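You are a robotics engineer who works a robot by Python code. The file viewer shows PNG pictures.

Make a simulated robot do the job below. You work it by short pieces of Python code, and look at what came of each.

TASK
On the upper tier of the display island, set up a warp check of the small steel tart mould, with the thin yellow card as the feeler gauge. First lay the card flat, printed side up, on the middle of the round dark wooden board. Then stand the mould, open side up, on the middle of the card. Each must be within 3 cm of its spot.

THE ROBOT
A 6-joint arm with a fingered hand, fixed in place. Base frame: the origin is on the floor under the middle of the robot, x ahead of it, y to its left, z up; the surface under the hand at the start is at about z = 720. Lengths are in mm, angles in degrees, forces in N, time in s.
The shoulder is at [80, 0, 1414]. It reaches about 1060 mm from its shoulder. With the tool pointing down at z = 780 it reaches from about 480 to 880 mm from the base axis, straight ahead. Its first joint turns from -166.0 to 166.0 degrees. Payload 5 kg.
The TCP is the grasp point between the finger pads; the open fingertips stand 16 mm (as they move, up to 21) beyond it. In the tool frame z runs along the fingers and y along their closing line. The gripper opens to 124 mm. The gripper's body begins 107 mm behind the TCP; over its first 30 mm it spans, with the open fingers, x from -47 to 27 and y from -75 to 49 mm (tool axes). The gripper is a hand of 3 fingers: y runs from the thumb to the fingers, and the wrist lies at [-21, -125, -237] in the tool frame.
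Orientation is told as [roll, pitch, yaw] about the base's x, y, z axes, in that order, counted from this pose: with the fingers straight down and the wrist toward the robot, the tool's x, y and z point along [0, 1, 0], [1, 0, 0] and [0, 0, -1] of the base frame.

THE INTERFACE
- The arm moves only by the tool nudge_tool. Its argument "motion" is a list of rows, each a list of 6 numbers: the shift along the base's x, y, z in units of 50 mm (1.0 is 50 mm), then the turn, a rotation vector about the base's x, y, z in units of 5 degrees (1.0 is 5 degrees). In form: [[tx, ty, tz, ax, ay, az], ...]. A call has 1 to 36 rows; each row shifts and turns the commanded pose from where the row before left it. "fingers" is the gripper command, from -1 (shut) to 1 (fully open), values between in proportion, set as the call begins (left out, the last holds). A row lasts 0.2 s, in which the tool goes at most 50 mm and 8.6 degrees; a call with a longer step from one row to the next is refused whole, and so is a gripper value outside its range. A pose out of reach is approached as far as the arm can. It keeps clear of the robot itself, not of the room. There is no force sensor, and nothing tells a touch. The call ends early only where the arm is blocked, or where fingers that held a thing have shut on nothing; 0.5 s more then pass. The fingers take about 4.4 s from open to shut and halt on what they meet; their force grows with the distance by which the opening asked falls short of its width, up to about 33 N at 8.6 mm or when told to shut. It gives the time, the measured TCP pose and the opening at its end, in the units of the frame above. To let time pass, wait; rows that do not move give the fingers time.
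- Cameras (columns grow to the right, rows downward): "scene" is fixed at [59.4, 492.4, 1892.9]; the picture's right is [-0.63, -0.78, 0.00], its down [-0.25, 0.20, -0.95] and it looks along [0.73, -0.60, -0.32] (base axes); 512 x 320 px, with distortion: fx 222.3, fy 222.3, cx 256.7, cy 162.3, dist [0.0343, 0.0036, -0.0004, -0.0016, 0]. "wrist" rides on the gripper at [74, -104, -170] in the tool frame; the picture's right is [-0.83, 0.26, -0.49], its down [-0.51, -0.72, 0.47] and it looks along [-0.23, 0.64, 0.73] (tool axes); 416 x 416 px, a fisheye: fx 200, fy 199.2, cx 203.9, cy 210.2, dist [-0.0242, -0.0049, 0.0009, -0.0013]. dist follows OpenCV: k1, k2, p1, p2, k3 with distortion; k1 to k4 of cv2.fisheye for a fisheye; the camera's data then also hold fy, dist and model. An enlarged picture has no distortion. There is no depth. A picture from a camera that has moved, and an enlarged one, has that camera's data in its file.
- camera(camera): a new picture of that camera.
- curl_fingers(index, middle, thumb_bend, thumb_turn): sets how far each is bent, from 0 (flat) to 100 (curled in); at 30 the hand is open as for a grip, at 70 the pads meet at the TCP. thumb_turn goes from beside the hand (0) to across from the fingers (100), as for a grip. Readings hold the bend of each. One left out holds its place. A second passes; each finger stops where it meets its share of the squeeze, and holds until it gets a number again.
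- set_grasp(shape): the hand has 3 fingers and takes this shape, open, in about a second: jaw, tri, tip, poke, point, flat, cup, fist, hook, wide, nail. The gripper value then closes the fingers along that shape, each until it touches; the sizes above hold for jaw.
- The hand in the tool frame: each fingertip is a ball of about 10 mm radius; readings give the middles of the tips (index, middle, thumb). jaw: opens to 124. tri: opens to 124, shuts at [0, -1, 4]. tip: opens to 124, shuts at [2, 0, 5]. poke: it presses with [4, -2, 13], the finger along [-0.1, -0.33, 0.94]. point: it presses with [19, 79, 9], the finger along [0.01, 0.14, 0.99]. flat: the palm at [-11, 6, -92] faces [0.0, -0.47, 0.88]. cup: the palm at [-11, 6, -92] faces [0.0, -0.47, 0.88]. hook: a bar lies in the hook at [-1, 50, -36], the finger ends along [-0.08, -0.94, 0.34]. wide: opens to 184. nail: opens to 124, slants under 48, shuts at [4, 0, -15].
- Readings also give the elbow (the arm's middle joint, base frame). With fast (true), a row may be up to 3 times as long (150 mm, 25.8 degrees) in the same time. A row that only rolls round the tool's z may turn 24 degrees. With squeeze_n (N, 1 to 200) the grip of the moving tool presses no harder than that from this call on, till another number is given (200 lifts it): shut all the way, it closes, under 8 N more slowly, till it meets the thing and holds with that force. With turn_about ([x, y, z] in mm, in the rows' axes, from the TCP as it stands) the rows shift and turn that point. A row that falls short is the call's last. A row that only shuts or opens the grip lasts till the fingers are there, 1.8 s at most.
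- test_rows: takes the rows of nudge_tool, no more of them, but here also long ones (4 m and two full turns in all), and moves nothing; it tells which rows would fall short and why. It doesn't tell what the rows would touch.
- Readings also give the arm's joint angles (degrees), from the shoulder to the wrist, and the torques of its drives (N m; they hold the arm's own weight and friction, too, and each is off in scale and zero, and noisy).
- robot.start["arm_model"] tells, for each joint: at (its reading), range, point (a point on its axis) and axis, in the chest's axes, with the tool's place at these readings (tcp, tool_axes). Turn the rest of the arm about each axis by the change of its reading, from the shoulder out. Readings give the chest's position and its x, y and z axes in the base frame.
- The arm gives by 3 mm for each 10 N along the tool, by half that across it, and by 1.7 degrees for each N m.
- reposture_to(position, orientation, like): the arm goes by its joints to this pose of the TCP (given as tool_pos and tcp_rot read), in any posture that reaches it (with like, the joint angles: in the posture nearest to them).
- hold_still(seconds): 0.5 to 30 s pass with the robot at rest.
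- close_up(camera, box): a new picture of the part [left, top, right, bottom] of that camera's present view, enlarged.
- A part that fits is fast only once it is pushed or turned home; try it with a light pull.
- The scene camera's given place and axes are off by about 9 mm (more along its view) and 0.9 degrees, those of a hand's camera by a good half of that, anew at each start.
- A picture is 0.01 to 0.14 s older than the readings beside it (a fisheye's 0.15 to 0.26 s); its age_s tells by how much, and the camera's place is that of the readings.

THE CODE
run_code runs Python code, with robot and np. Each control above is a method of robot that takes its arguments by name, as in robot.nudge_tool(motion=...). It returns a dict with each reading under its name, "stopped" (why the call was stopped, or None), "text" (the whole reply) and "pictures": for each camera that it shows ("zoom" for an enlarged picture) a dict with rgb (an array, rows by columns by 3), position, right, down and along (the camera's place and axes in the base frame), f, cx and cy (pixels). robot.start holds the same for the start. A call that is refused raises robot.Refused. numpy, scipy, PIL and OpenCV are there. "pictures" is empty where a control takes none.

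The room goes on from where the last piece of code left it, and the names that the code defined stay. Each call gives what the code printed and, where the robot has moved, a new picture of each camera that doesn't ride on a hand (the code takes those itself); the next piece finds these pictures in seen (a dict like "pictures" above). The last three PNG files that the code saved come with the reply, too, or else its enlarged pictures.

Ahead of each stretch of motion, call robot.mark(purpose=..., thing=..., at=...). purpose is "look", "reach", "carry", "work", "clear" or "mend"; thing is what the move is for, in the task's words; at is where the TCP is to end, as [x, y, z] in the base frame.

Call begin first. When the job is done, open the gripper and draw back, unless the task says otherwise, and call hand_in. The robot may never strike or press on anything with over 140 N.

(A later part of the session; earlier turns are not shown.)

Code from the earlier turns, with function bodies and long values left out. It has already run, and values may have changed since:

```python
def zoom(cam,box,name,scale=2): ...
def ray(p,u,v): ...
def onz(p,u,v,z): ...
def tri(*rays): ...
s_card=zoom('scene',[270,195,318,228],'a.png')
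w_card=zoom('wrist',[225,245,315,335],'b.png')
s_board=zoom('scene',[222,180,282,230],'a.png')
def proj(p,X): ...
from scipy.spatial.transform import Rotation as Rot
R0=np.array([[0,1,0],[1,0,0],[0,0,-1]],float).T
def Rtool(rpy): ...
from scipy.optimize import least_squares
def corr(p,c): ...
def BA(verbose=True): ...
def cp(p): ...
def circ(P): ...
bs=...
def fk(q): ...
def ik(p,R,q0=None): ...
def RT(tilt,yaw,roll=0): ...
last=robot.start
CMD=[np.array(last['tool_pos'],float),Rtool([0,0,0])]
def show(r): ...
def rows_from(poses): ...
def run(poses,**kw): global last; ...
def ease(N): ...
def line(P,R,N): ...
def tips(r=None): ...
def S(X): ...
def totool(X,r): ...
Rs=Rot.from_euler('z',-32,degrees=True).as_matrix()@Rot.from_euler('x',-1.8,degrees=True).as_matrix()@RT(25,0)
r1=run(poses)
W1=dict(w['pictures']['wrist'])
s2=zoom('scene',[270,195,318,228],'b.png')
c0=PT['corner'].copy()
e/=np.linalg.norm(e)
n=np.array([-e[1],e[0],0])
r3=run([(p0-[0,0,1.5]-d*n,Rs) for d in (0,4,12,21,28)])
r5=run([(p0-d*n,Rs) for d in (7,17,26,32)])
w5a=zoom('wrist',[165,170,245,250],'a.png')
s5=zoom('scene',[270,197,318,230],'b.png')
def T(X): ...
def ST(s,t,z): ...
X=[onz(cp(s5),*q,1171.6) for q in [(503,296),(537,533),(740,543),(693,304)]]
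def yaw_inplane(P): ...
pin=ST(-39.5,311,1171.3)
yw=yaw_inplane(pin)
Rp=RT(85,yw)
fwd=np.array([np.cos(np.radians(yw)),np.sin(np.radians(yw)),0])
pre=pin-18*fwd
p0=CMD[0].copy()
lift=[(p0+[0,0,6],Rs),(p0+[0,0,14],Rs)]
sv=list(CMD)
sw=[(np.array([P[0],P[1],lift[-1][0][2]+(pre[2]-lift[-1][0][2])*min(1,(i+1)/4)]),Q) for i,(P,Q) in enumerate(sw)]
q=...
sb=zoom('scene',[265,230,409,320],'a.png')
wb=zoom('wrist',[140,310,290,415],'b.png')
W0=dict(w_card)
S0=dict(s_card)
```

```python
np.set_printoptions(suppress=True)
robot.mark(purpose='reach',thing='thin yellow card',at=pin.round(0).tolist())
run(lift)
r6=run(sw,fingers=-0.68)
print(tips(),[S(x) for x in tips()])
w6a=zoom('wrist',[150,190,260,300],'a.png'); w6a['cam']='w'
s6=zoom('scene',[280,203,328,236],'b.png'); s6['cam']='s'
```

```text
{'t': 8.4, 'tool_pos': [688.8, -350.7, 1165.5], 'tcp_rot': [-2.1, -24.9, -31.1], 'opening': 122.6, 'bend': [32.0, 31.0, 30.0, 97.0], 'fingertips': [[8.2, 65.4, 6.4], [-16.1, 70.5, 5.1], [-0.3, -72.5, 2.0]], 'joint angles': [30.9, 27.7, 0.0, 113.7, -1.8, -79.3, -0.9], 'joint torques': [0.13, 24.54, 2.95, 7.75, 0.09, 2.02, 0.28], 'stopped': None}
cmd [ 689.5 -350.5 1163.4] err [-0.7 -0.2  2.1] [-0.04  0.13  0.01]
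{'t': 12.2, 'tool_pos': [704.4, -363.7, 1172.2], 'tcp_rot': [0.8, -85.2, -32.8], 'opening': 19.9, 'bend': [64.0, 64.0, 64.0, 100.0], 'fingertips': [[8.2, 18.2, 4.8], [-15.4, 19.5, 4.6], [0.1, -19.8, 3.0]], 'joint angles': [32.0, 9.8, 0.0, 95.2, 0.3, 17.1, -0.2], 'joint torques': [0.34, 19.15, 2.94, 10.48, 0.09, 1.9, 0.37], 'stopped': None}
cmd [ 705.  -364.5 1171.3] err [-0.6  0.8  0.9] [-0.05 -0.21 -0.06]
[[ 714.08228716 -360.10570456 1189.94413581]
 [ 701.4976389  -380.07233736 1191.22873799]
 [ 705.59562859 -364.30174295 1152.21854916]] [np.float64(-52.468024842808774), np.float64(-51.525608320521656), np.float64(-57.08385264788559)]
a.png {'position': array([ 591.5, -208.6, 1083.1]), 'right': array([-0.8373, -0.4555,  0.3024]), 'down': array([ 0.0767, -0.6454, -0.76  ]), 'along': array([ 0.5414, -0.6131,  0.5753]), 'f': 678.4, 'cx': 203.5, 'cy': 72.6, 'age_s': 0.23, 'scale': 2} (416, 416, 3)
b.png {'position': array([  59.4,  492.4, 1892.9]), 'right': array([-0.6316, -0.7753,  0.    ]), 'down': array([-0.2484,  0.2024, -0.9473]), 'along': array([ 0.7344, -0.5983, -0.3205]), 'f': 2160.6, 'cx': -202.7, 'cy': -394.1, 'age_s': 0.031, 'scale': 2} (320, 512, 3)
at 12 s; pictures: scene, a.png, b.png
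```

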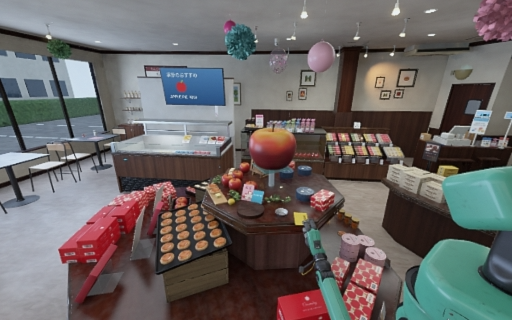

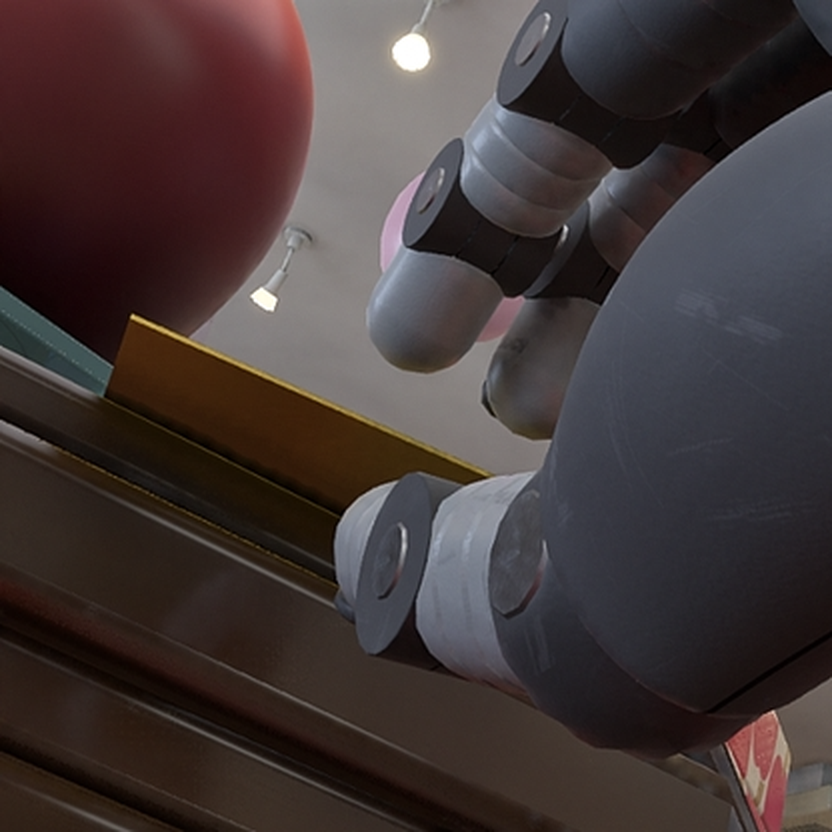

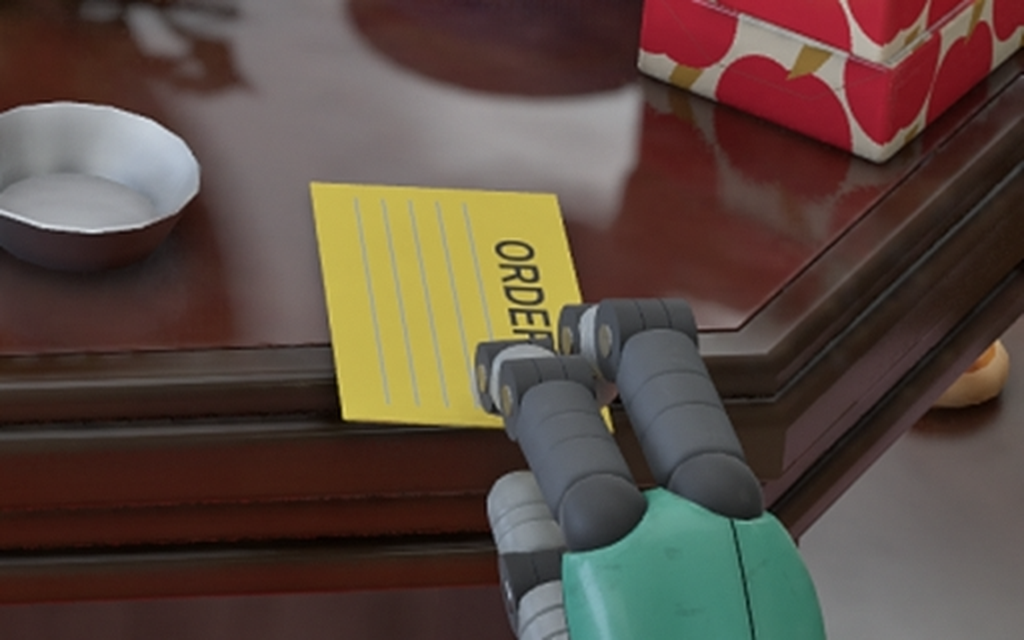

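```python
X,er=tri(ray(cp(w6a),133,315),ray(cp(s6),342,419),ray(cp(w5a),240,315)); print(S(X),T(X),X[2],er)
X=[onz(cp(s6),*q,1171.6) for q in [(310,182),(342,419),(614,431),(555,194)]]
print([(S(x).round(1),T(x).round(1)) for x in X])
print('card edge',[(S(x).round(1),T(x).round(1)) for x in [onz(cp(w6a),*q,1171.6) for q in [(133,315),(490,472)]]])
for nm,q,dz in [('top',(104,396),-3),('top',(340,515),-3),('2top',(0,421),-17),('2top',(330,598),-17),('2bot',(0,560),-35.5),('2bot',(560,810),-35.5)]:
    x=onz(cp(w6a),*q,1170.4+dz); print(nm,S(x).round(1),T(x).round(1))
print([proj(cp(w6a),x).round(0) for x in tips()],[proj(cp(s6),x).round(0) for x in tips()])
for nm,q,xx in [('thumb d',(391,560),13.4),('thumb p',(518,552),19.4),('idx d',(431,190),19.6),('idx p',(533,40),22)]:
    o,d=ray(cp(w6a),*q); ot=totool(o,r6); dt=Rtool(r6['tcp_rot']).T@d; print(nm,(ot+dt*(xx-ot[0])/dt[0]).round(1))
```

```text
-41.04092587543194 261.7182106788856 1172.1533303686836 [np.float64(0.3888068102928586), np.float64(0.328294633287284), np.float64(0.3757099067086409)]
[(np.float64(85.2), np.float64(281.6)), (np.float64(-40.7), np.float64(261.7)), (np.float64(-51.6), np.float64(337.7)), (np.float64(73.3), np.float64(356.5))]
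card edge [(np.float64(-42.2), np.float64(262.0)), (np.float64(-51.9), np.float64(323.4))]
top -16.6 266.1
top -16.5 313.0
2top -23.6 252.4
2top -16.5 316.4
2bot -21.1 262.6
2bot -28.8 361.9
[array([418., 317.]), array([536., 377.]), array([403., 546.])] [array([500., 382.]), array([581., 373.]), array([523., 504.])]
thumb d [ 13.4 -36.1 -25.8]
thumb p [ 19.4 -49.4 -68. ]
idx d [ 19.6  27.8 -13.5]
idx p [ 22.   38.9 -41.7]
at 12 s; pictures: none, as the robot has not moved
```

```python
pin=CMD[0]+21*fwd-[0,0,0.3]
robot.mark(purpose='reach',thing='thin yellow card',at=pin.round(0).tolist())
r7=run(line(pin,Rp,3))
print([S(x) for x in tips()],tips()[:,2])
r7=run([(pin,Rp)],fingers=-1,squeeze_n=12)
print([S(x) for x in tips()],tips()[:,2])
w7a=zoom('wrist',[150,190,260,300],'a.png'); w7a['cam']='w'
s7=zoom('scene',[280,203,328,236],'b.png'); s7['cam']='s'
```

```text
{'t': 13.3, 'tool_pos': [721.8, -375.3, 1171.4], 'tcp_rot': [0.8, -85.1, -32.8], 'opening': 19.9, 'bend': [64.0, 64.0, 64.0, 100.0], 'fingertips': [[8.2, 18.2, 4.8], [-15.4, 19.5, 4.6], [0.1, -19.8, 3.0]], 'joint angles': [31.9, 12.7, 0.0, 91.4, 0.5, 18.0, -0.5], 'joint torques': [-0.13, 20.82, 2.65, 10.33, 0.3, 2.04, 0.31], 'stopped': None}
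cmd [ 722.8 -375.6 1171. ] err [-1.   0.3  0.4] [ 0.   -0.12 -0.06]
[np.float64(-31.527027862762857), np.float64(-30.58237064959339), np.float64(-36.20866244782464)] [1189.1333025  1190.41748759 1151.4162566 ]
{'t': 14.6, 'tool_pos': [721.7, -375.2, 1171.5], 'tcp_rot': [0.8, -85.0, -32.8], 'opening': 0.0, 'bend': [70.0, 70.0, 71.0, 100.0], 'fingertips': [[8.6, 7.7, 5.3], [-15.7, 9.4, 5.3], [-0.6, -9.5, 3.4]], 'joint angles': [31.9, 12.7, 0.0, 91.4, 0.5, 18.0, -0.5], 'joint torques': [-0.21, 19.97, 2.76, 9.63, 0.09, 1.8, 0.3], 'stopped': None}
cmd [ 722.8 -375.6 1171. ] err [-1.1  0.4  0.5] [ 0.06 -0.04 -0.06]
[np.float64(-32.069771137471044), np.float64(-30.858349181730496), np.float64(-35.05655600348605)] [1178.71928397 1180.38324467 1161.7391196 ]
a.png {'position': array([ 609.7, -219.1, 1083.2]), 'right': array([-0.8372, -0.4543,  0.3045]), 'down': array([ 0.074 , -0.6458, -0.7599]), 'along': array([ 0.5419, -0.6136,  0.5743]), 'f': 678.4, 'cx': 203.5, 'cy': 72.6, 'age_s': 0.232, 'scale': 2} (416, 416, 3)
b.png {'position': array([  59.4,  492.4, 1892.9]), 'right': array([-0.6316, -0.7753,  0.    ]), 'down': array([-0.2484,  0.2024, -0.9473]), 'along': array([ 0.7344, -0.5983, -0.3205]), 'f': 2160.6, 'cx': -202.7, 'cy': -394.1, 'age_s': 0.033, 'scale': 2} (320, 512, 3)
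at 15 s; pictures: scene, a.png, b.png
```

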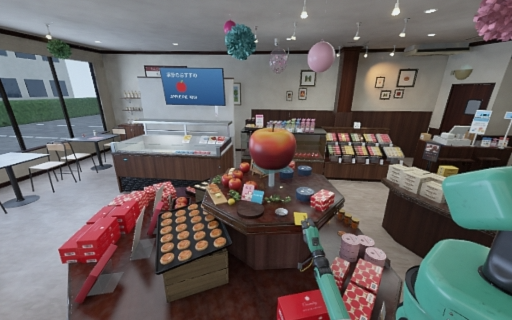

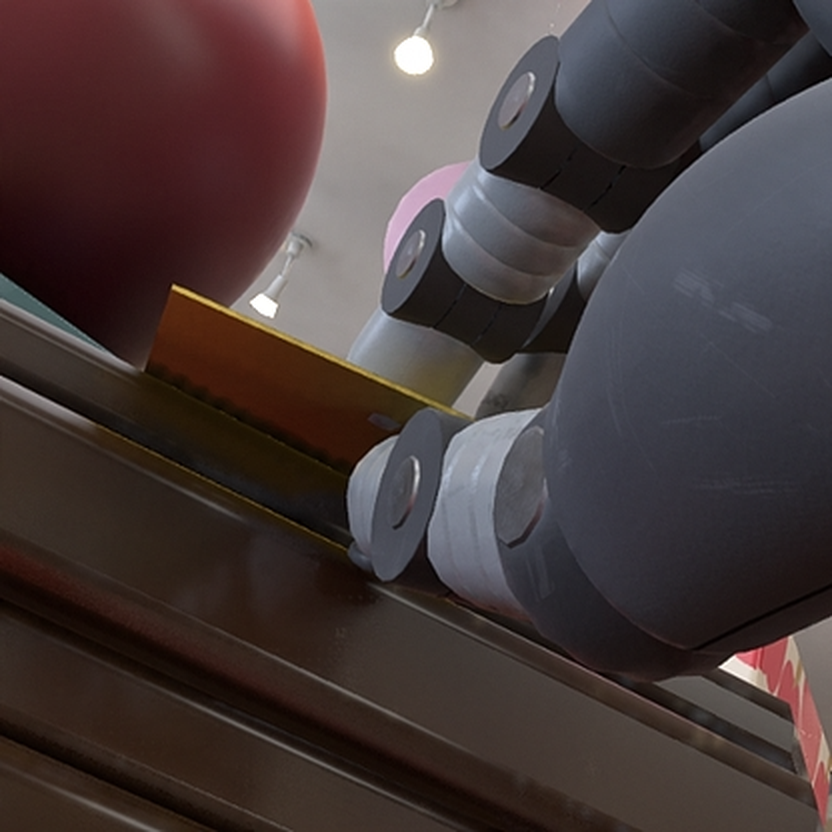

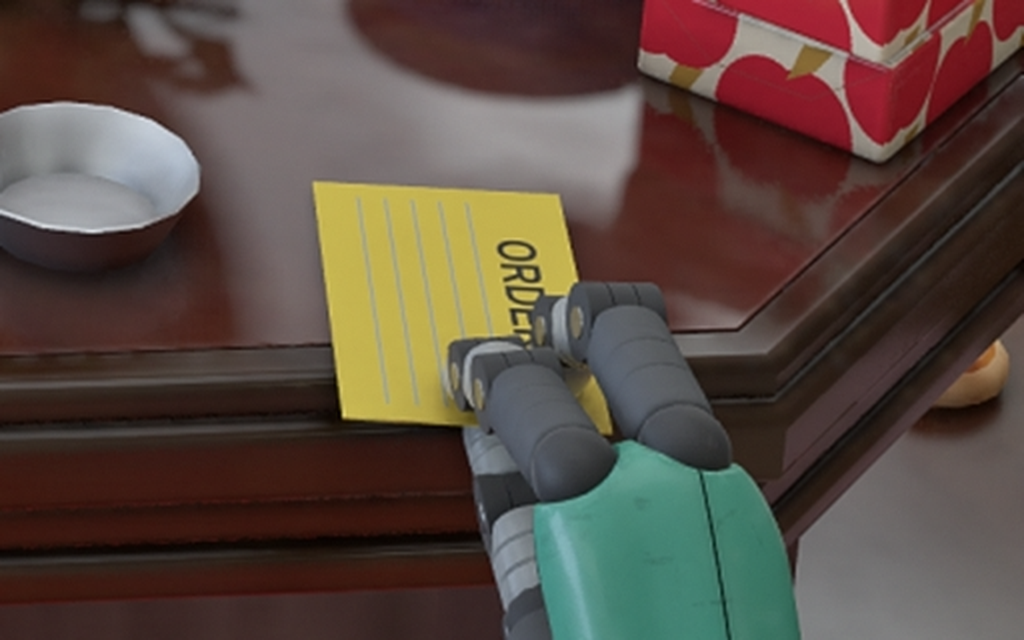

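```python
B=np.array([1010,-220,1192.3])
ywb=yaw_inplane([958,-205]); fb=np.array([np.cos(np.radians(ywb)),np.sin(np.radians(ywb)),0]); lb=np.array([-fb[1],fb[0],0])
robot.mark(purpose='carry',thing='thin yellow card',at=(B-50*fb+[0,0,47]).round(0).tolist())
p0=CMD[0].copy()
r8=run([(p0+[0,0,d],Rp) for d in (7,22,41,56)])
w8a=zoom('wrist',[120,190,240,310],'a.png'); w8a['cam']='w'
s8=zoom('scene',[280,197,328,230],'b.png'); s8['cam']='s'
```

```text
{'t': 15.8, 'tool_pos': [720.3, -374.7, 1228.4], 'tcp_rot': [0.6, -84.9, -32.7], 'opening': 0.0, 'bend': [70.0, 70.0, 70.0, 100.0], 'fingertips': [[7.2, 7.8, 5.4], [-15.6, 7.8, 5.4], [0.7, -10.8, 3.2]], 'joint angles': [32.0, 14.1, 0.0, 98.4, 0.3, 9.5, -0.3], 'joint torques': [0.43, 21.33, 2.64, 10.24, 0.22, 1.96, 0.35], 'stopped': None}
cmd [ 722.8 -375.6 1227. ] err [-2.5  0.9  1.4] [ 0.1   0.06 -0.16]
a.png {'position': array([ 607.4, -217.6, 1140.1]), 'right': array([-0.8373, -0.4557,  0.3023]), 'down': array([ 0.0754, -0.6437, -0.7616]), 'along': array([ 0.5416, -0.6149,  0.5732]), 'f': 590.1, 'cx': 295.6, 'cy': 63.9, 'age_s': 0.25, 'scale': 2} (416, 416, 3)
b.png {'position': array([  59.4,  492.4, 1892.9]), 'right': array([-0.6316, -0.7753,  0.    ]), 'down': array([-0.2484,  0.2024, -0.9473]), 'along': array([ 0.7344, -0.5983, -0.3205]), 'f': 2160.6, 'cx': -202.7, 'cy': -336.4, 'age_s': 0.018, 'scale': 2} (320, 512, 3)
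at 16 s; pictures: scene, a.png, b.png
```

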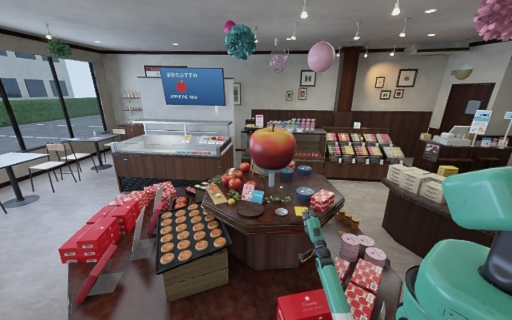

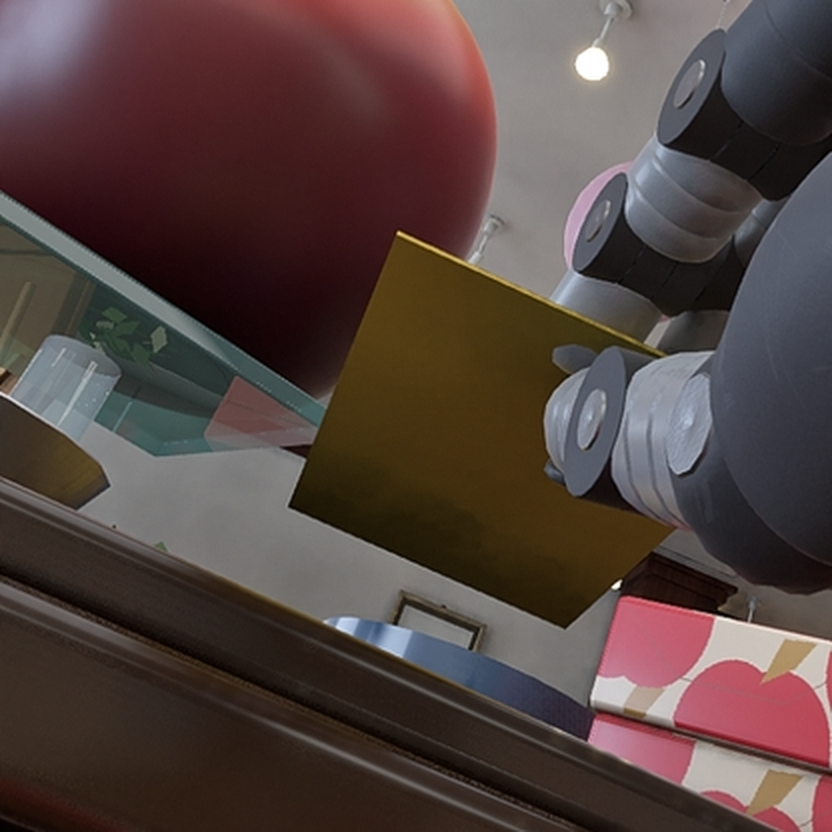

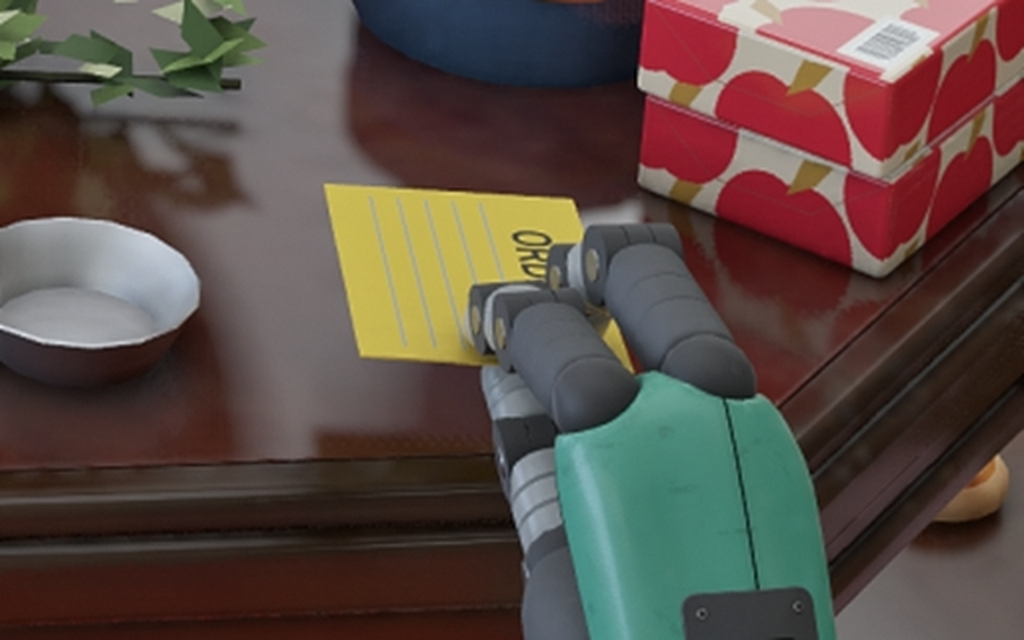

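```python
CL=np.array([[-63.5,38,0],[63.5,38,0],[63.5,-38,0],[-63.5,-38,0]]) # NL FL FR NR
def fitcard(obs,x0):
    def cor(x): return x[:3]+CL@Rot.from_euler('xyz',x[3:],degrees=True).as_matrix().T
    def f(x):
        C=cor(x); return np.concatenate([proj(cp(p),C[i])-uv for p,i,uv in obs])
    s=least_squares(f,x0); print('card',s.x.round(1),'res',s.fun.round(1)); return cor(s.x)
C=fitcard([(w8a,0,(398,231)),(w8a,1,(289,505)),(w8a,2,(565,628)),(s8,0,(360,355)),(s8,1,(323,183)),(s8,2,(573,198))],np.array([765,-400,1220,0,10,-44.]))
print(C.round(1)); Ct=np.array([totool(x,r8) for x in C]); print(Ct.round(1),Ct.mean(0))
for nm,q,xx in [('thumb d',(592,421),13.4),('thumb p',(690,425),19.4)]:
    o,d=ray(cp(w8a),*q); ot=totool(o,r8); dt=Rtool(r8['tcp_rot']).T@d; print(nm,(ot+dt*(xx-ot[0])/dt[0]).round(1))
```

```text
card [ 765.6 -404.  1221.7    1.     8.1  -43.5] res [ 0.7  1.1  2.1  0.2  1.8 -0.7 -1.2 -1.1 -1.4  0.9 -3.3  1.2]
[[ 746.1 -333.2 1231.3]
 [ 837.4 -419.7 1213.4]
 [ 785.  -474.7 1212.1]
 [ 693.7 -388.2 1230. ]]
[[ 48.9   2.9  -0.4]
 [ 24.1  -4.  123.9]
 [-50.3  -6.6 109. ]
 [-25.6   0.3 -15.4]] [-0.73177993 -1.87287449 54.27316467]
thumb d [ 13.4 -22.6 -21.2]
thumb p [ 19.4 -40.2 -63.7]
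at 16 s; pictures: none, as the robot has not moved
```

```python
Rl=RT(75,ywb)
off=Ct@Rl.T
lay=B-51.5*fb+0.7*lb; lay[2]=B[2]+1.2-off[:,2].min()
print(lay,off.round(1))
p0=CMD[0].copy(); poses=[]
N=15
for u in ease(N):
    h=min(1,u/0.93); h=0.6*h+0.4*(3*h*h-2*h**3)
    P=p0+(lay-p0)*h; P[2]=p0[2]+(lay[2]-p0[2])*u+30*max(0,np.sin(np.pi*u))**0.7
    poses.append((P,RT(85-10*h,yaw_inplane(P))))
poses[-1]=(lay,RT(75,yaw_inplane(lay)))
q=np.array(last['joint angles'])
for P,Q in poses:
    q,er=ik(P,Q,q); print(P.round(0),q.round(1),round(er,1),(P+Ct@Q.T)[:,2].min().round(1))
print(robot.test_rows(motion=rows_from(poses))['text'])
```

```text
[ 960.31621401 -206.42570776 1229.48233942] [[ 12.6  47.2   2.9]
 [120.9  -6.4 -36. ]
 [ 87.6 -74.7 -34.6]
 [-20.7 -21.1   4.3]]
[ 729. -371. 1234.] [31.4 15.   0.  98.2 -0.   8.5  0. ] 0.0 1217.5
[ 739. -364. 1240.] [30.5 15.9  0.  98.1 -0.   7.3  0. ] 0.0 1222.2
[ 753. -354. 1245.] [29.4 17.1  0.  97.7 -0.   6.   0. ] 0.0 1226.3
[ 770. -342. 1249.] [27.9 18.5  0.  96.8 -0.   4.7  0. ] 0.0 1229.7
[ 791. -327. 1253.] [26.3 20.3  0.  95.4 -0.   3.4  0. ] 0.0 1232.0
[ 814. -310. 1256.] [24.4 22.4  0.  93.4 -0.1  2.4  0.1] 0.0 1233.0
[ 840. -292. 1258.] [22.6 24.7  0.  90.9 -0.1  1.6  0.1] 0.0 1232.6
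[ 865. -274. 1258.] [20.7 27.   0.  87.8 -0.2  1.2  0.2] 0.0 1230.6
[ 889. -257. 1257.] [19.1 29.4  0.  84.5 -0.2  1.1  0.2] 0.0 1227.2
[ 912. -241. 1254.] [17.6 31.6  0.  81.  -0.2  1.5  0.2] 0.0 1222.8
[ 930. -228. 1251.] [16.4 33.6  0.  77.6 -0.1  2.1  0.1] 0.0 1217.5
[ 946. -217. 1247.] [15.4 35.2  0.  74.6 -0.1  2.9  0.1] 0.0 1211.8
[ 957. -209. 1242.] [14.8 36.4  0.  72.  -0.1  3.7  0.1] 0.0 1205.9
[ 960. -206. 1236.] [14.6 36.6  0.  70.8 -0.1  4.5  0.1] 0.0 1200.4
[ 960. -206. 1229.] [14.6 36.4  0.  70.1 -0.   5.4  0.1] 0.0 1193.5
every row is in reach
fingertips at the last pose, as now bent (base frame): [[969.0, -200.0, 1237.0], [963.0, -222.0, 1237.0], [961.0, -205.0, 1220.0]]
at 16 s; pictures: scene
```

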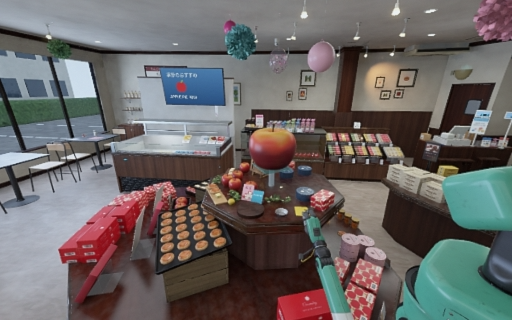

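```python
poses=[]
for u in ease(N):
    h=min(1,u/0.93); h=0.6*h+0.4*(3*h*h-2*h**3)
    P=p0+(lay-p0)*h; P[2]=p0[2]+(lay[2]-p0[2])*u+30*max(0,np.sin(np.pi*u))**0.7
    poses.append((P,RT(85-10*u**3,yaw_inplane(P))))
poses[-1]=(lay,RT(75,yaw_inplane(lay)))
robot.mark(purpose='carry',thing='thin yellow card',at=lay.round(0).tolist())
r9=run(poses)
w9a=zoom('wrist',[100,190,240,330],'a.png'); w9a['cam']='w'
s9=zoom('scene',[228,193,284,228],'b.png'); s9['cam']='s'
```

```text
{'t': 19.3, 'tool_pos': [959.9, -206.0, 1230.0], 'tcp_rot': [0.3, -75.2, -14.8], 'opening': 0.0, 'bend': [70.0, 70.0, 70.0, 100.0], 'fingertips': [[7.2, 7.8, 5.4], [-15.6, 7.8, 5.4], [0.7, -10.8, 3.2]], 'joint angles': [14.6, 36.4, 0.0, 70.2, -1.0, 5.5, 1.1], 'joint torques': [0.17, 30.1, 2.94, 10.64, 0.07, 2.05, 0.4], 'stopped': None}
cmd [ 960.3 -206.4 1229.5] err [-0.4  0.4  0.5] [ 0.02 -0.21  0.04]
a.png {'position': array([ 792.7,  -88.6, 1174.7]), 'right': array([-0.6036, -0.7024,  0.3771]), 'down': array([ 0.1369, -0.5572, -0.819 ]), 'along': array([ 0.7854, -0.4427,  0.4325]), 'f': 458.8, 'cx': 316.5, 'cy': 51.8, 'age_s': 0.237, 'scale': 2} (416, 416, 3)
b.png {'position': array([  59.4,  492.4, 1892.9]), 'right': array([-0.6316, -0.7753,  0.    ]), 'down': array([-0.2484,  0.2024, -0.9473]), 'along': array([ 0.7344, -0.5983, -0.3205]), 'f': 2032.6, 'cx': 262.1, 'cy': -279.9, 'age_s': 0.037, 'scale': 2} (320, 512, 3)
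at 19 s; pictures: scene, a.png, b.png
```

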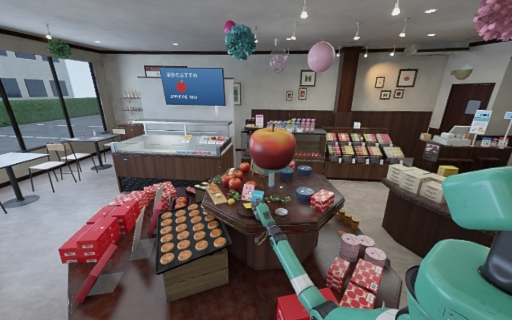

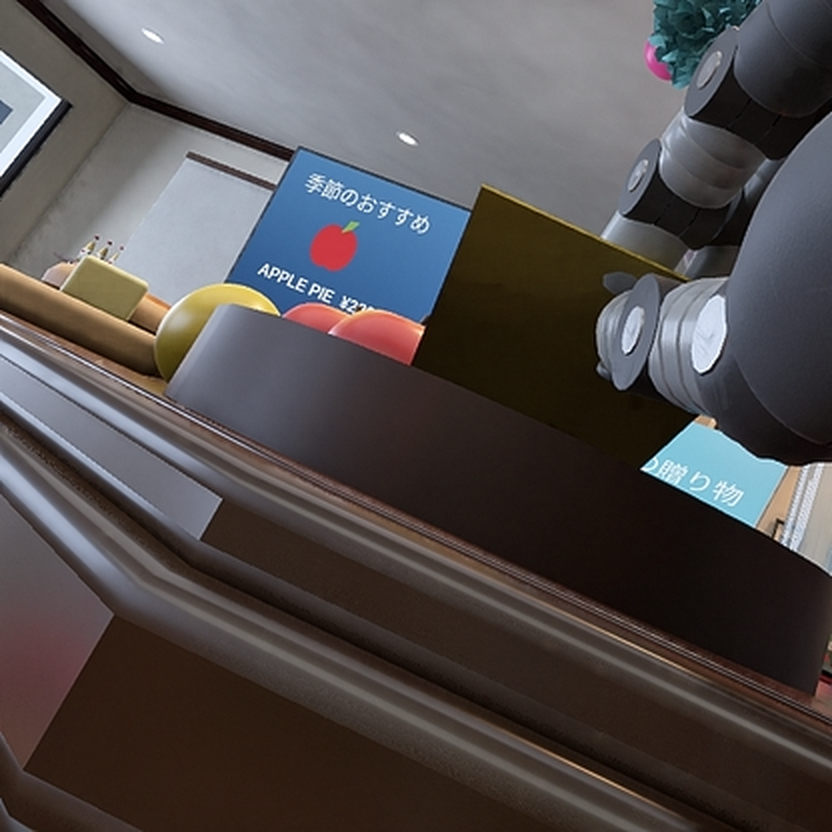

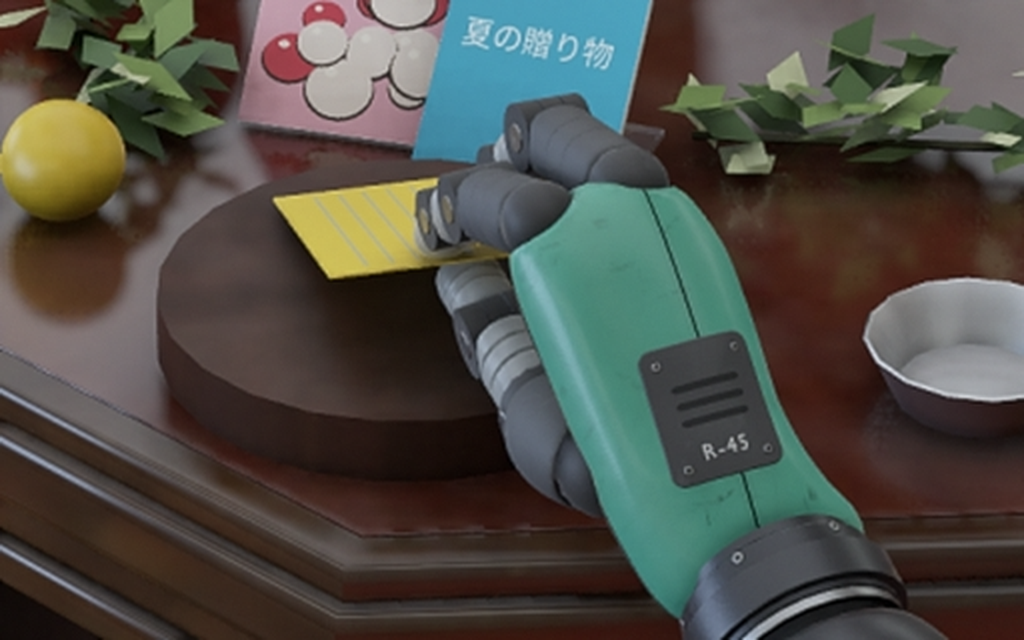

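```python
C=fitcard([(w9a,0,(482,184)),(s9,0,(328,278)),(s9,1,(272,197))],np.array([1010,-220,1213,0,18,-26.]))
print(C.round(1)); print((np.array(r9['tool_pos'])+Ct@Rtool(r9['tcp_rot']).T).round(1))
print([proj(cp(s9),x).round(0) for x in np.array(r9['tool_pos'])+Ct@Rtool(r9['tcp_rot']).T])
# board top from the low wrist view
for qq in [(300,324),(411,364),(520,412),(641,469),(750,528)]:
    o,d=ray(cp(w9a),*qq); a=d[:2]@d[:2]; b=(o[:2]-B[:2])@d[:2]; c=((o[:2]-B[:2])**2).sum()-84**2
    print((o+d*(-b-np.sqrt(b*b-a*c))/a).round(1))
th0=CMD[0]+CMD[1]@np.array([0,-10.8,3.2]); print(th0)
N=18; rel=[]
for i,u in enumerate(ease(N)):
    op=min(100,28*(0.2*(i+1)+0.05)); tl=np.array([0,-10.5-op/2,3.5])
    uu=0.5*u+0.5*(i+1)/N
    phi=75-48*uu; th=th0+[0,0,-8*u]
    P=th-RT(phi,ywb)@tl; Q=RT(phi,yaw_inplane(P)); P=th-Q@tl; rel.append((P,Q))
q=np.array(last['joint angles'])
for P,Q in rel:
    q,er=ik(P,Q,q); print(P.round(0),q.round(1),round(er,1))
print(robot.test_rows(motion=rows_from(rel))['text'])
```

```text
card [1009.4 -220.5 1216.8   -2.4   17.3  -26.6] res [-0.1 -0.   0.2 -0.  -0.  -0. ]
[[ 971.8 -159.2 1234.2]
 [1080.2 -213.5 1196.3]
 [1047.  -281.8 1199.4]
 [ 938.7 -227.5 1237.3]]
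[[ 972.5 -158.8 1232.9]
 [1081.  -212.4 1194.5]
 [1047.7 -280.7 1195.7]
 [ 939.2 -227.1 1234.2]]
[array([326., 281.]), array([268., 202.]), array([483., 176.]), array([561., 251.])]
[ 979.2 -141.8 1192.1]
[ 955.2 -156.4 1192.6]
[ 940.4 -173.  1192.4]
[ 929.9 -194.8 1192.4]
[ 926.  -221.2 1191.9]
[ 960.60244301 -206.50001443 1218.22211955]
[ 961. -207. 1232.] [14.6 36.7  0.  71.7 -0.2  1.5  0.2] 0.0
[ 963. -207. 1235.] [14.6 37.1  0.  73.   0.1 -2.5 -0.1] 0.0
[ 965. -208. 1237.] [14.6 37.7  0.  74.1  0.  -6.7 -0. ] 0.0
[ 967. -208. 1239.] [ 14.6  38.5   0.   75.    0.  -11.   -0. ] 0.0
[ 969. -209. 1240.] [ 14.6  39.4   0.   75.6   0.  -15.3  -0. ] 0.0
[ 971. -209. 1242.] [ 14.6  40.6   0.   75.9   0.  -19.6  -0. ] 0.0
[ 974. -210. 1243.] [ 14.6  41.9   0.   75.8   0.  -23.8  -0. ] 0.0
[ 977. -211. 1244.] [ 14.6  43.5   0.   75.4   0.  -27.8  -0. ] 0.0
[ 980. -212. 1245.] [ 14.6  45.1   0.   74.6   0.  -31.7  -0. ] 0.0
[ 983. -212. 1245.] [ 14.6  47.    0.   73.4   0.  -35.3  -0. ] 0.0
[ 987. -213. 1245.] [ 14.6  48.9   0.   71.8   0.  -38.7  -0. ] 0.0
[ 990. -214. 1245.] [ 14.6  50.9   0.   69.9   0.  -41.8  -0. ] 0.0
[ 994. -215. 1245.] [ 14.6  53.    0.   67.7   0.  -44.5  -0. ] 0.0
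[ 998. -216. 1244.] [ 14.6  55.2   0.   65.1   0.  -46.8  -0. ] 0.0
[1001. -217. 1244.] [ 14.6  57.4   0.   62.2   0.  -48.8  -0. ] 0.0
[1005. -218. 1243.] [ 14.6  59.7   0.   59.1   0.  -50.3  -0. ] 0.0
[1009. -219. 1242.] [ 14.6  61.9   0.   55.6   0.  -51.5  -0. ] 0.0
[1011. -220. 1241.] [ 14.6  64.    0.   52.4   0.  -52.4  -0. ] 0.0
every row is in reach
fingertips at the last pose, as now bent (base frame): [[1022.0, -214.0, 1241.0], [1016.0, -236.0, 1241.0], [1004.0, -216.0, 1234.0]]
at 19 s; pictures: scene
```

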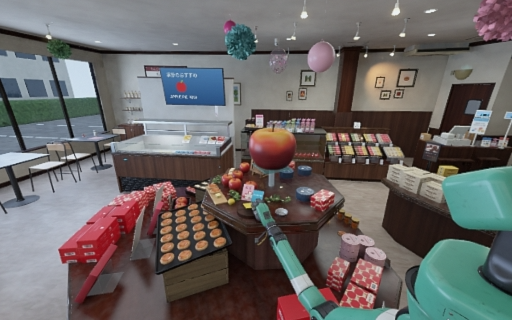

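```python
robot.mark(purpose='clear',thing='thin yellow card',at=rel[-1][0].round(0).tolist())
r10=run(rel,fingers=0.62)
print(tips())
w10=zoom('wrist',[120,180,260,320],'a.png'); w10['cam']='w'
s10=zoom('scene',[228,193,284,228],'b.png'); s10['cam']='s'
```

```text
{'t': 23.4, 'tool_pos': [1011.2, -219.3, 1242.2], 'tcp_rot': [0.1, -27.0, -14.6], 'opening': 101.1, 'bend': [38.0, 37.0, 38.0, 98.0], 'fingertips': [[8.5, 59.3, 5.2], [-14.7, 60.2, 5.3], [0.1, -61.5, 3.7]], 'joint angles': [14.5, 64.1, 0.0, 52.4, -0.2, -52.5, 0.2], 'joint torques': [-0.31, 36.44, 2.68, 10.09, 0.08, 2.06, 0.35], 'stopped': None}
cmd [1011.2 -219.6 1240.8] err [-0.   0.3  1.4] [ 0.09 -0.02 -0.  ]
[[1066.75341935 -224.97758596 1264.50162811]
 [1061.74319703 -247.64644896 1264.78504074]
 [ 959.82481554 -205.80775694 1210.98302066]]
a.png {'position': array([ 866.5, -104.9, 1346.6]), 'right': array([-0.1999, -0.8064,  0.5565]), 'down': array([-0.5446, -0.3806, -0.7474]), 'along': array([ 0.8146, -0.4525, -0.3631]), 'f': 495.8, 'cx': 253.7, 'cy': 81.6, 'age_s': 0.224, 'scale': 2} (416, 416, 3)
b.png {'position': array([  59.4,  492.4, 1892.9]), 'right': array([-0.6316, -0.7753,  0.    ]), 'down': array([-0.2484,  0.2024, -0.9473]), 'along': array([ 0.7344, -0.5983, -0.3205]), 'f': 2032.6, 'cx': 262.1, 'cy': -279.9, 'age_s': 0.024, 'scale': 2} (320, 512, 3)
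at 23 s; pictures: scene, a.png, b.png
```

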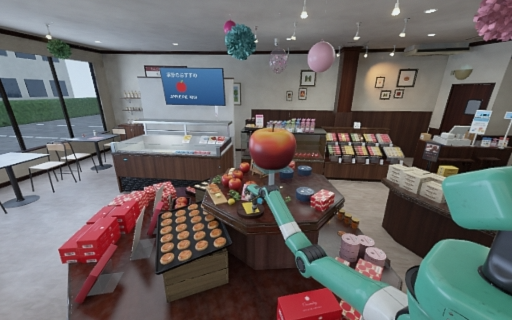

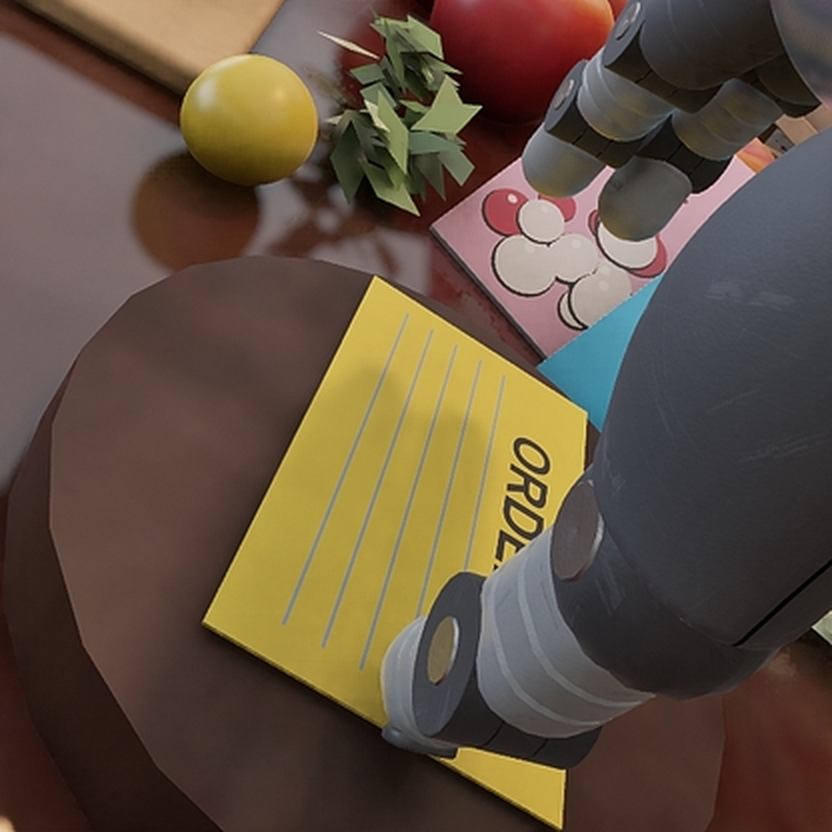

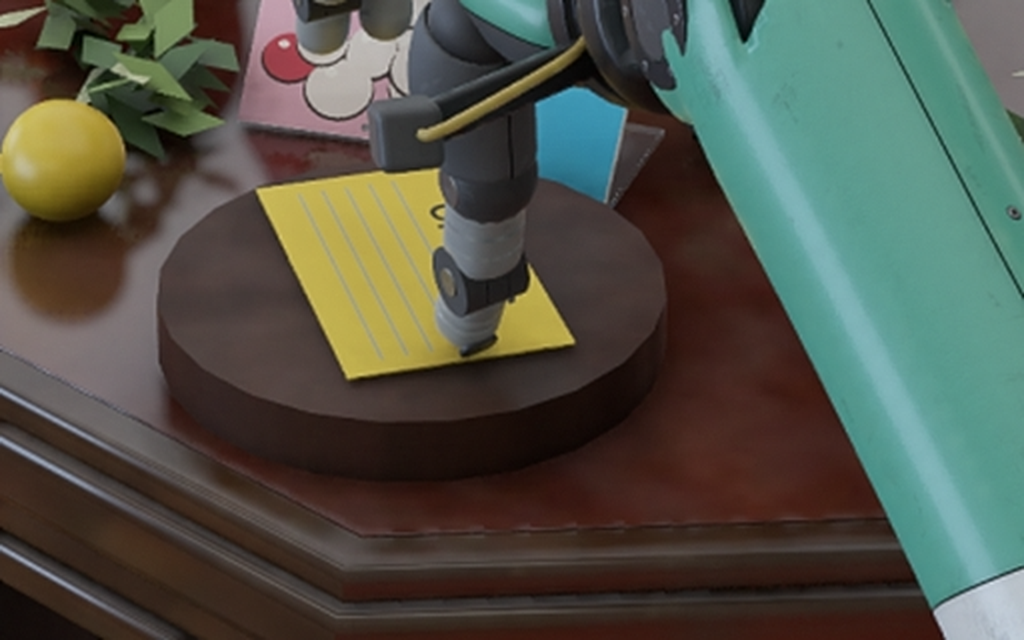

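```python
C=fitcard([(w10,0,(202,622)),(w10,1,(375,275)),(w10,2,(586,412)),(w10,3,(564,829)),(s10,0,(346,377)),(s10,1,(256,189)),(s10,3,(575,342))],np.array([1015,-220,1194,0,0,-26.]))
Cw=np.array([onz(cp(w10),*q,1193.5) for q in [(202,622),(375,275),(586,412),(564,829)]]); print(Cw.round(1),Cw.mean(0))
print('board',circ([onz(cp(w10),*q,1192.3) for q in [(52,433),(80,353),(131,296),(190,266),(254,255),(316,260),(50,528),(82,645),(160,768),(722,690),(724,765)]]))
Cs=np.array([onz(cp(s10),*q,1193.5) for q in [(256,189),(575,342)]]); print(Cs.mean(0), circ([onz(cp(s_board),*q,1192.3) for q in bs]))
K=C.mean(0)
for tilt in (6,8,10,12,14):
  for dx in (0,-8):
    for yaw in (-15,-22):
        q,er=ik(K+dx*fb+[0,0,17],RT(tilt,yaw),last['joint angles']); print(tilt,dx,yaw,q.round(0),round(er,1))
```

```text
card [1018.7 -225.  1195.6   -0.1   -0.1  -21.4] res [ 2.4  3.   0.6  3.3  1.6  1.3 -2.7  0.4 -1.1 -1.4 -4.8 -2.5 -3.4 -3.5]
[[ 975.3 -166.8 1193.5]
 [1096.4 -214.3 1193.5]
 [1067.3 -285.8 1193.5]
 [ 946.9 -239.7 1193.5]] [1021.47845838 -226.64359744 1193.5       ]
board (array([1012.9, -220.8]), np.float64(85.9), np.float64(0.19))
[1018.99702322 -226.95083559 1193.5       ] (array([1010. , -220.9]), np.float64(84.4), np.float64(0.86))
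6 0 -15 [ 15.  86.   0.  12.  -0. -52.   1.] 23.5
6 0 -22 [ 13.  86.   0.  12.  -7. -52.  11.] 22.5
6 -8 -15 [ 15.  86.   0.  12.  -0. -52.   1.] 17.0
6 -8 -22 [ 13.  86.   0.  12.  -7. -53.  11.] 16.1
8 0 -15 [ 15.  85.   0.  12.  -0. -50.   1.] 17.4
8 0 -22 [ 13.  85.   0.  12.  -8. -51.  11.] 16.5
8 -8 -15 [ 15.  85.   0.  12.  -0. -51.   1.] 10.9
8 -8 -22 [ 13.  85.   0.  12.  -8. -52.  11.] 10.0
10 0 -15 [ 15.  85.   0.  12.  -0. -48.   1.] 11.3
10 0 -22 [ 13.  85.   0.  12.  -8. -49.  11.] 10.5
10 -8 -15 [ 15.  85.   0.  12.  -0. -49.   0.] 4.8
10 -8 -22 [ 13.  85.   0.  12.  -8. -50.  11.] 4.0
12 0 -15 [ 15.  85.   0.  12.  -0. -47.   1.] 5.4
12 0 -22 [ 13.  85.   0.  12.  -9. -48.  12.] 4.6
12 -8 -15 [ 15.  82.   0.  19.  -0. -51.   0.] 0.0
12 -8 -22 [ 13.  81.   0.  21.  -8. -53.  11.] 0.0
14 0 -15 [ 15.  82.   0.  16.  -0. -47.   0.] 0.0
14 0 -22 [ 13.  81.   0.  19.  -9. -49.  12.] 0.0
14 -8 -15 [ 15.  76.   0.  29.  -0. -54.   0.] 0.0
14 -8 -22 [ 13.  76.   0.  29.  -8. -55.  10.] 0.0
at 23 s; pictures: none, as the robot has not moved
```

```python
K=np.array([1019,-226,1193.5]); M=np.array([868.5,-346.5,1170.3])
def RG2(tilt,roll,yaw): return Rot.from_euler('z',yaw,degrees=True).as_matrix()@Rot.from_euler('y',-tilt,degrees=True).as_matrix()@Rot.from_euler('x',roll,degrees=True).as_matrix()@R0
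Rg=RG2(6,12,-38)
tg=np.array([[8.4,45.5,6.0],[-15,46,6.0],[0,-46.5,4.2]])
print((tg@Rg.T).round(1),Rg@np.array([-21,-125,-237]))
def grasp_at(M):
    g=M-Rg@np.array([-2,-0.5,5]); g[2]=M[2]+12.0-(Rg@tg[2])[2]; return g
G=grasp_at(M); print(G,(G+tg@Rg.T-M).round(1))
print('leaves',[np.linalg.norm((onz(cp(s2),*q,1172)-M)[:2]).round(0) for q in [(300,140),(140,130),(40,145),(400,135)]])
Mt=Rg.T@(M-G)
for tilt in (6,8,9,10,11):
    Rq=RG2(tilt,12,-38); P=K-3*fb-Rq@Mt; q,er=ik(P,Rq,last['joint angles']); print(tilt,P.round(0),q.round(0),round(er,1))
p0=CMD[0].copy(); H=G+[0,0,38]
poses=line(H,Rg,9); poses=[(P+[0,0,16*max(0,np.sin(np.pi*u))**0.7],Q) for (P,Q),u in zip(poses,ease(9))]
for P,Q in poses: print((P+np.array(last['fingertips'])@Q.T).round(0).tolist())
Rq=RG2(10,12,-38)
print(robot.test_rows(motion=rows_from(poses+[(G,Rg),(G+[0,0,50],Rg),(K-3*fb-Rq@Mt+[0,0,25],Rq),(K-3*fb-Rq@Mt,Rq)]))['text'])
```

```text
[[ 41.8 -20.7   0.7]
 [ 28.5 -39.3  -4.1]
 [-35.6  28.9  -8.9]] [-159.68022315   36.15787132  213.14275657]
[ 869.01914738 -345.74224676 1191.24628821] [[ 42.3 -19.9  21.6]
 [ 29.  -38.6  16.8]
 [-35.   29.7  12. ]]
leaves [np.float64(150.0), np.float64(157.0), np.float64(157.0), np.float64(163.0)]
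6 [1017. -224. 1214.] [ 14.  85.   0.  12.  -9. -52.  31.] 10.2
8 [1016. -224. 1214.] [ 13.  85.   0.  12. -11. -51.  31.] 4.2
9 [1016. -224. 1214.] [ 13.  85.   0.  12. -11. -50.  31.] 1.2
10 [1015. -224. 1214.] [ 13.  81.   0.  20. -11. -54.  31.] 0.0
11 [1015. -223. 1214.] [ 13.  78.   0.  25. -11. -55.  30.] 0.0
[[1057.0, -236.0, 1267.0], [1051.0, -259.0, 1267.0], [949.0, -213.0, 1216.0]]
[[1042.0, -252.0, 1268.0], [1036.0, -274.0, 1268.0], [935.0, -223.0, 1221.0]]
[[1025.0, -270.0, 1268.0], [1018.0, -292.0, 1267.0], [917.0, -235.0, 1225.0]]
[[1006.0, -291.0, 1266.0], [997.0, -312.0, 1264.0], [899.0, -249.0, 1229.0]]
[[986.0, -311.0, 1262.0], [976.0, -332.0, 1259.0], [880.0, -263.0, 1230.0]]
[[966.0, -331.0, 1256.0], [955.0, -352.0, 1252.0], [861.0, -277.0, 1229.0]]
[[948.0, -349.0, 1248.0], [936.0, -369.0, 1244.0], [845.0, -289.0, 1227.0]]
[[933.0, -364.0, 1240.0], [920.0, -383.0, 1236.0], [831.0, -300.0, 1224.0]]
[[922.0, -375.0, 1232.0], [909.0, -394.0, 1227.0], [822.0, -308.0, 1219.0]]
every row is in reach
fingertips at the last pose, as now bent (base frame): [[1067.0, -253.0, 1222.0], [1055.0, -271.0, 1218.0], [968.0, -186.0, 1201.0]]
at 23 s; pictures: scene
```

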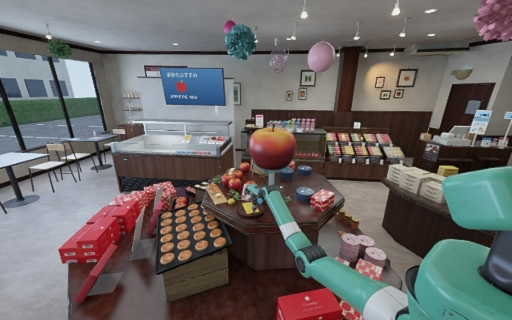

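```python
robot.mark(purpose='reach',thing='small steel tart mould',at=G.round(0).tolist())
r11=run(poses)
print(tips())
w11=zoom('wrist',[130,185,250,325],'a.png'); w11['cam']='w'
s11=zoom('scene',[236,190,300,230],'b.png'); s11['cam']='s'
```

```text
{'t': 25.6, 'tool_pos': [867.4, -344.8, 1232.1], 'tcp_rot': [12.2, -6.0, -38.0], 'opening': 101.1, 'bend': [38.0, 37.0, 38.0, 98.0], 'fingertips': [[8.5, 59.3, 5.2], [-14.7, 60.2, 5.3], [0.1, -61.5, 3.7]], 'joint angles': [26.2, 61.6, 0.0, 66.1, 1.5, -83.2, 15.7], 'joint torques': [-0.24, 36.2, 2.41, 9.03, -0.05, 1.84, 0.24], 'stopped': None}
cmd [ 869.  -345.7 1229.2] err [-1.6  0.9  2.9] [ 0.16 -0.12  0.02]
[[ 919.93522308 -373.90745672 1235.0302387 ]
 [ 907.10467551 -392.63263573 1230.15123058]
 [ 820.04052847 -306.6824422  1222.09588864]]
a.png {'position': array([ 792.6, -240.8, 1401.6]), 'right': array([-0.3844, -0.8613,  0.3322]), 'down': array([-0.7615,  0.0923, -0.6416]), 'along': array([ 0.522 , -0.4996, -0.6913]), 'f': 499.0, 'cx': 252.5, 'cy': 66.7, 'age_s': 0.225, 'scale': 2} (416, 416, 3)
b.png {'position': array([  59.4,  492.4, 1892.9]), 'right': array([-0.6316, -0.7753,  0.    ]), 'down': array([-0.2484,  0.2024, -0.9473]), 'along': array([ 0.7344, -0.5983, -0.3205]), 'f': 1780.5, 'cx': 165.4, 'cy': -221.2, 'age_s': 0.026, 'scale': 2} (320, 512, 3)
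at 26 s; pictures: scene, a.png, b.png
```

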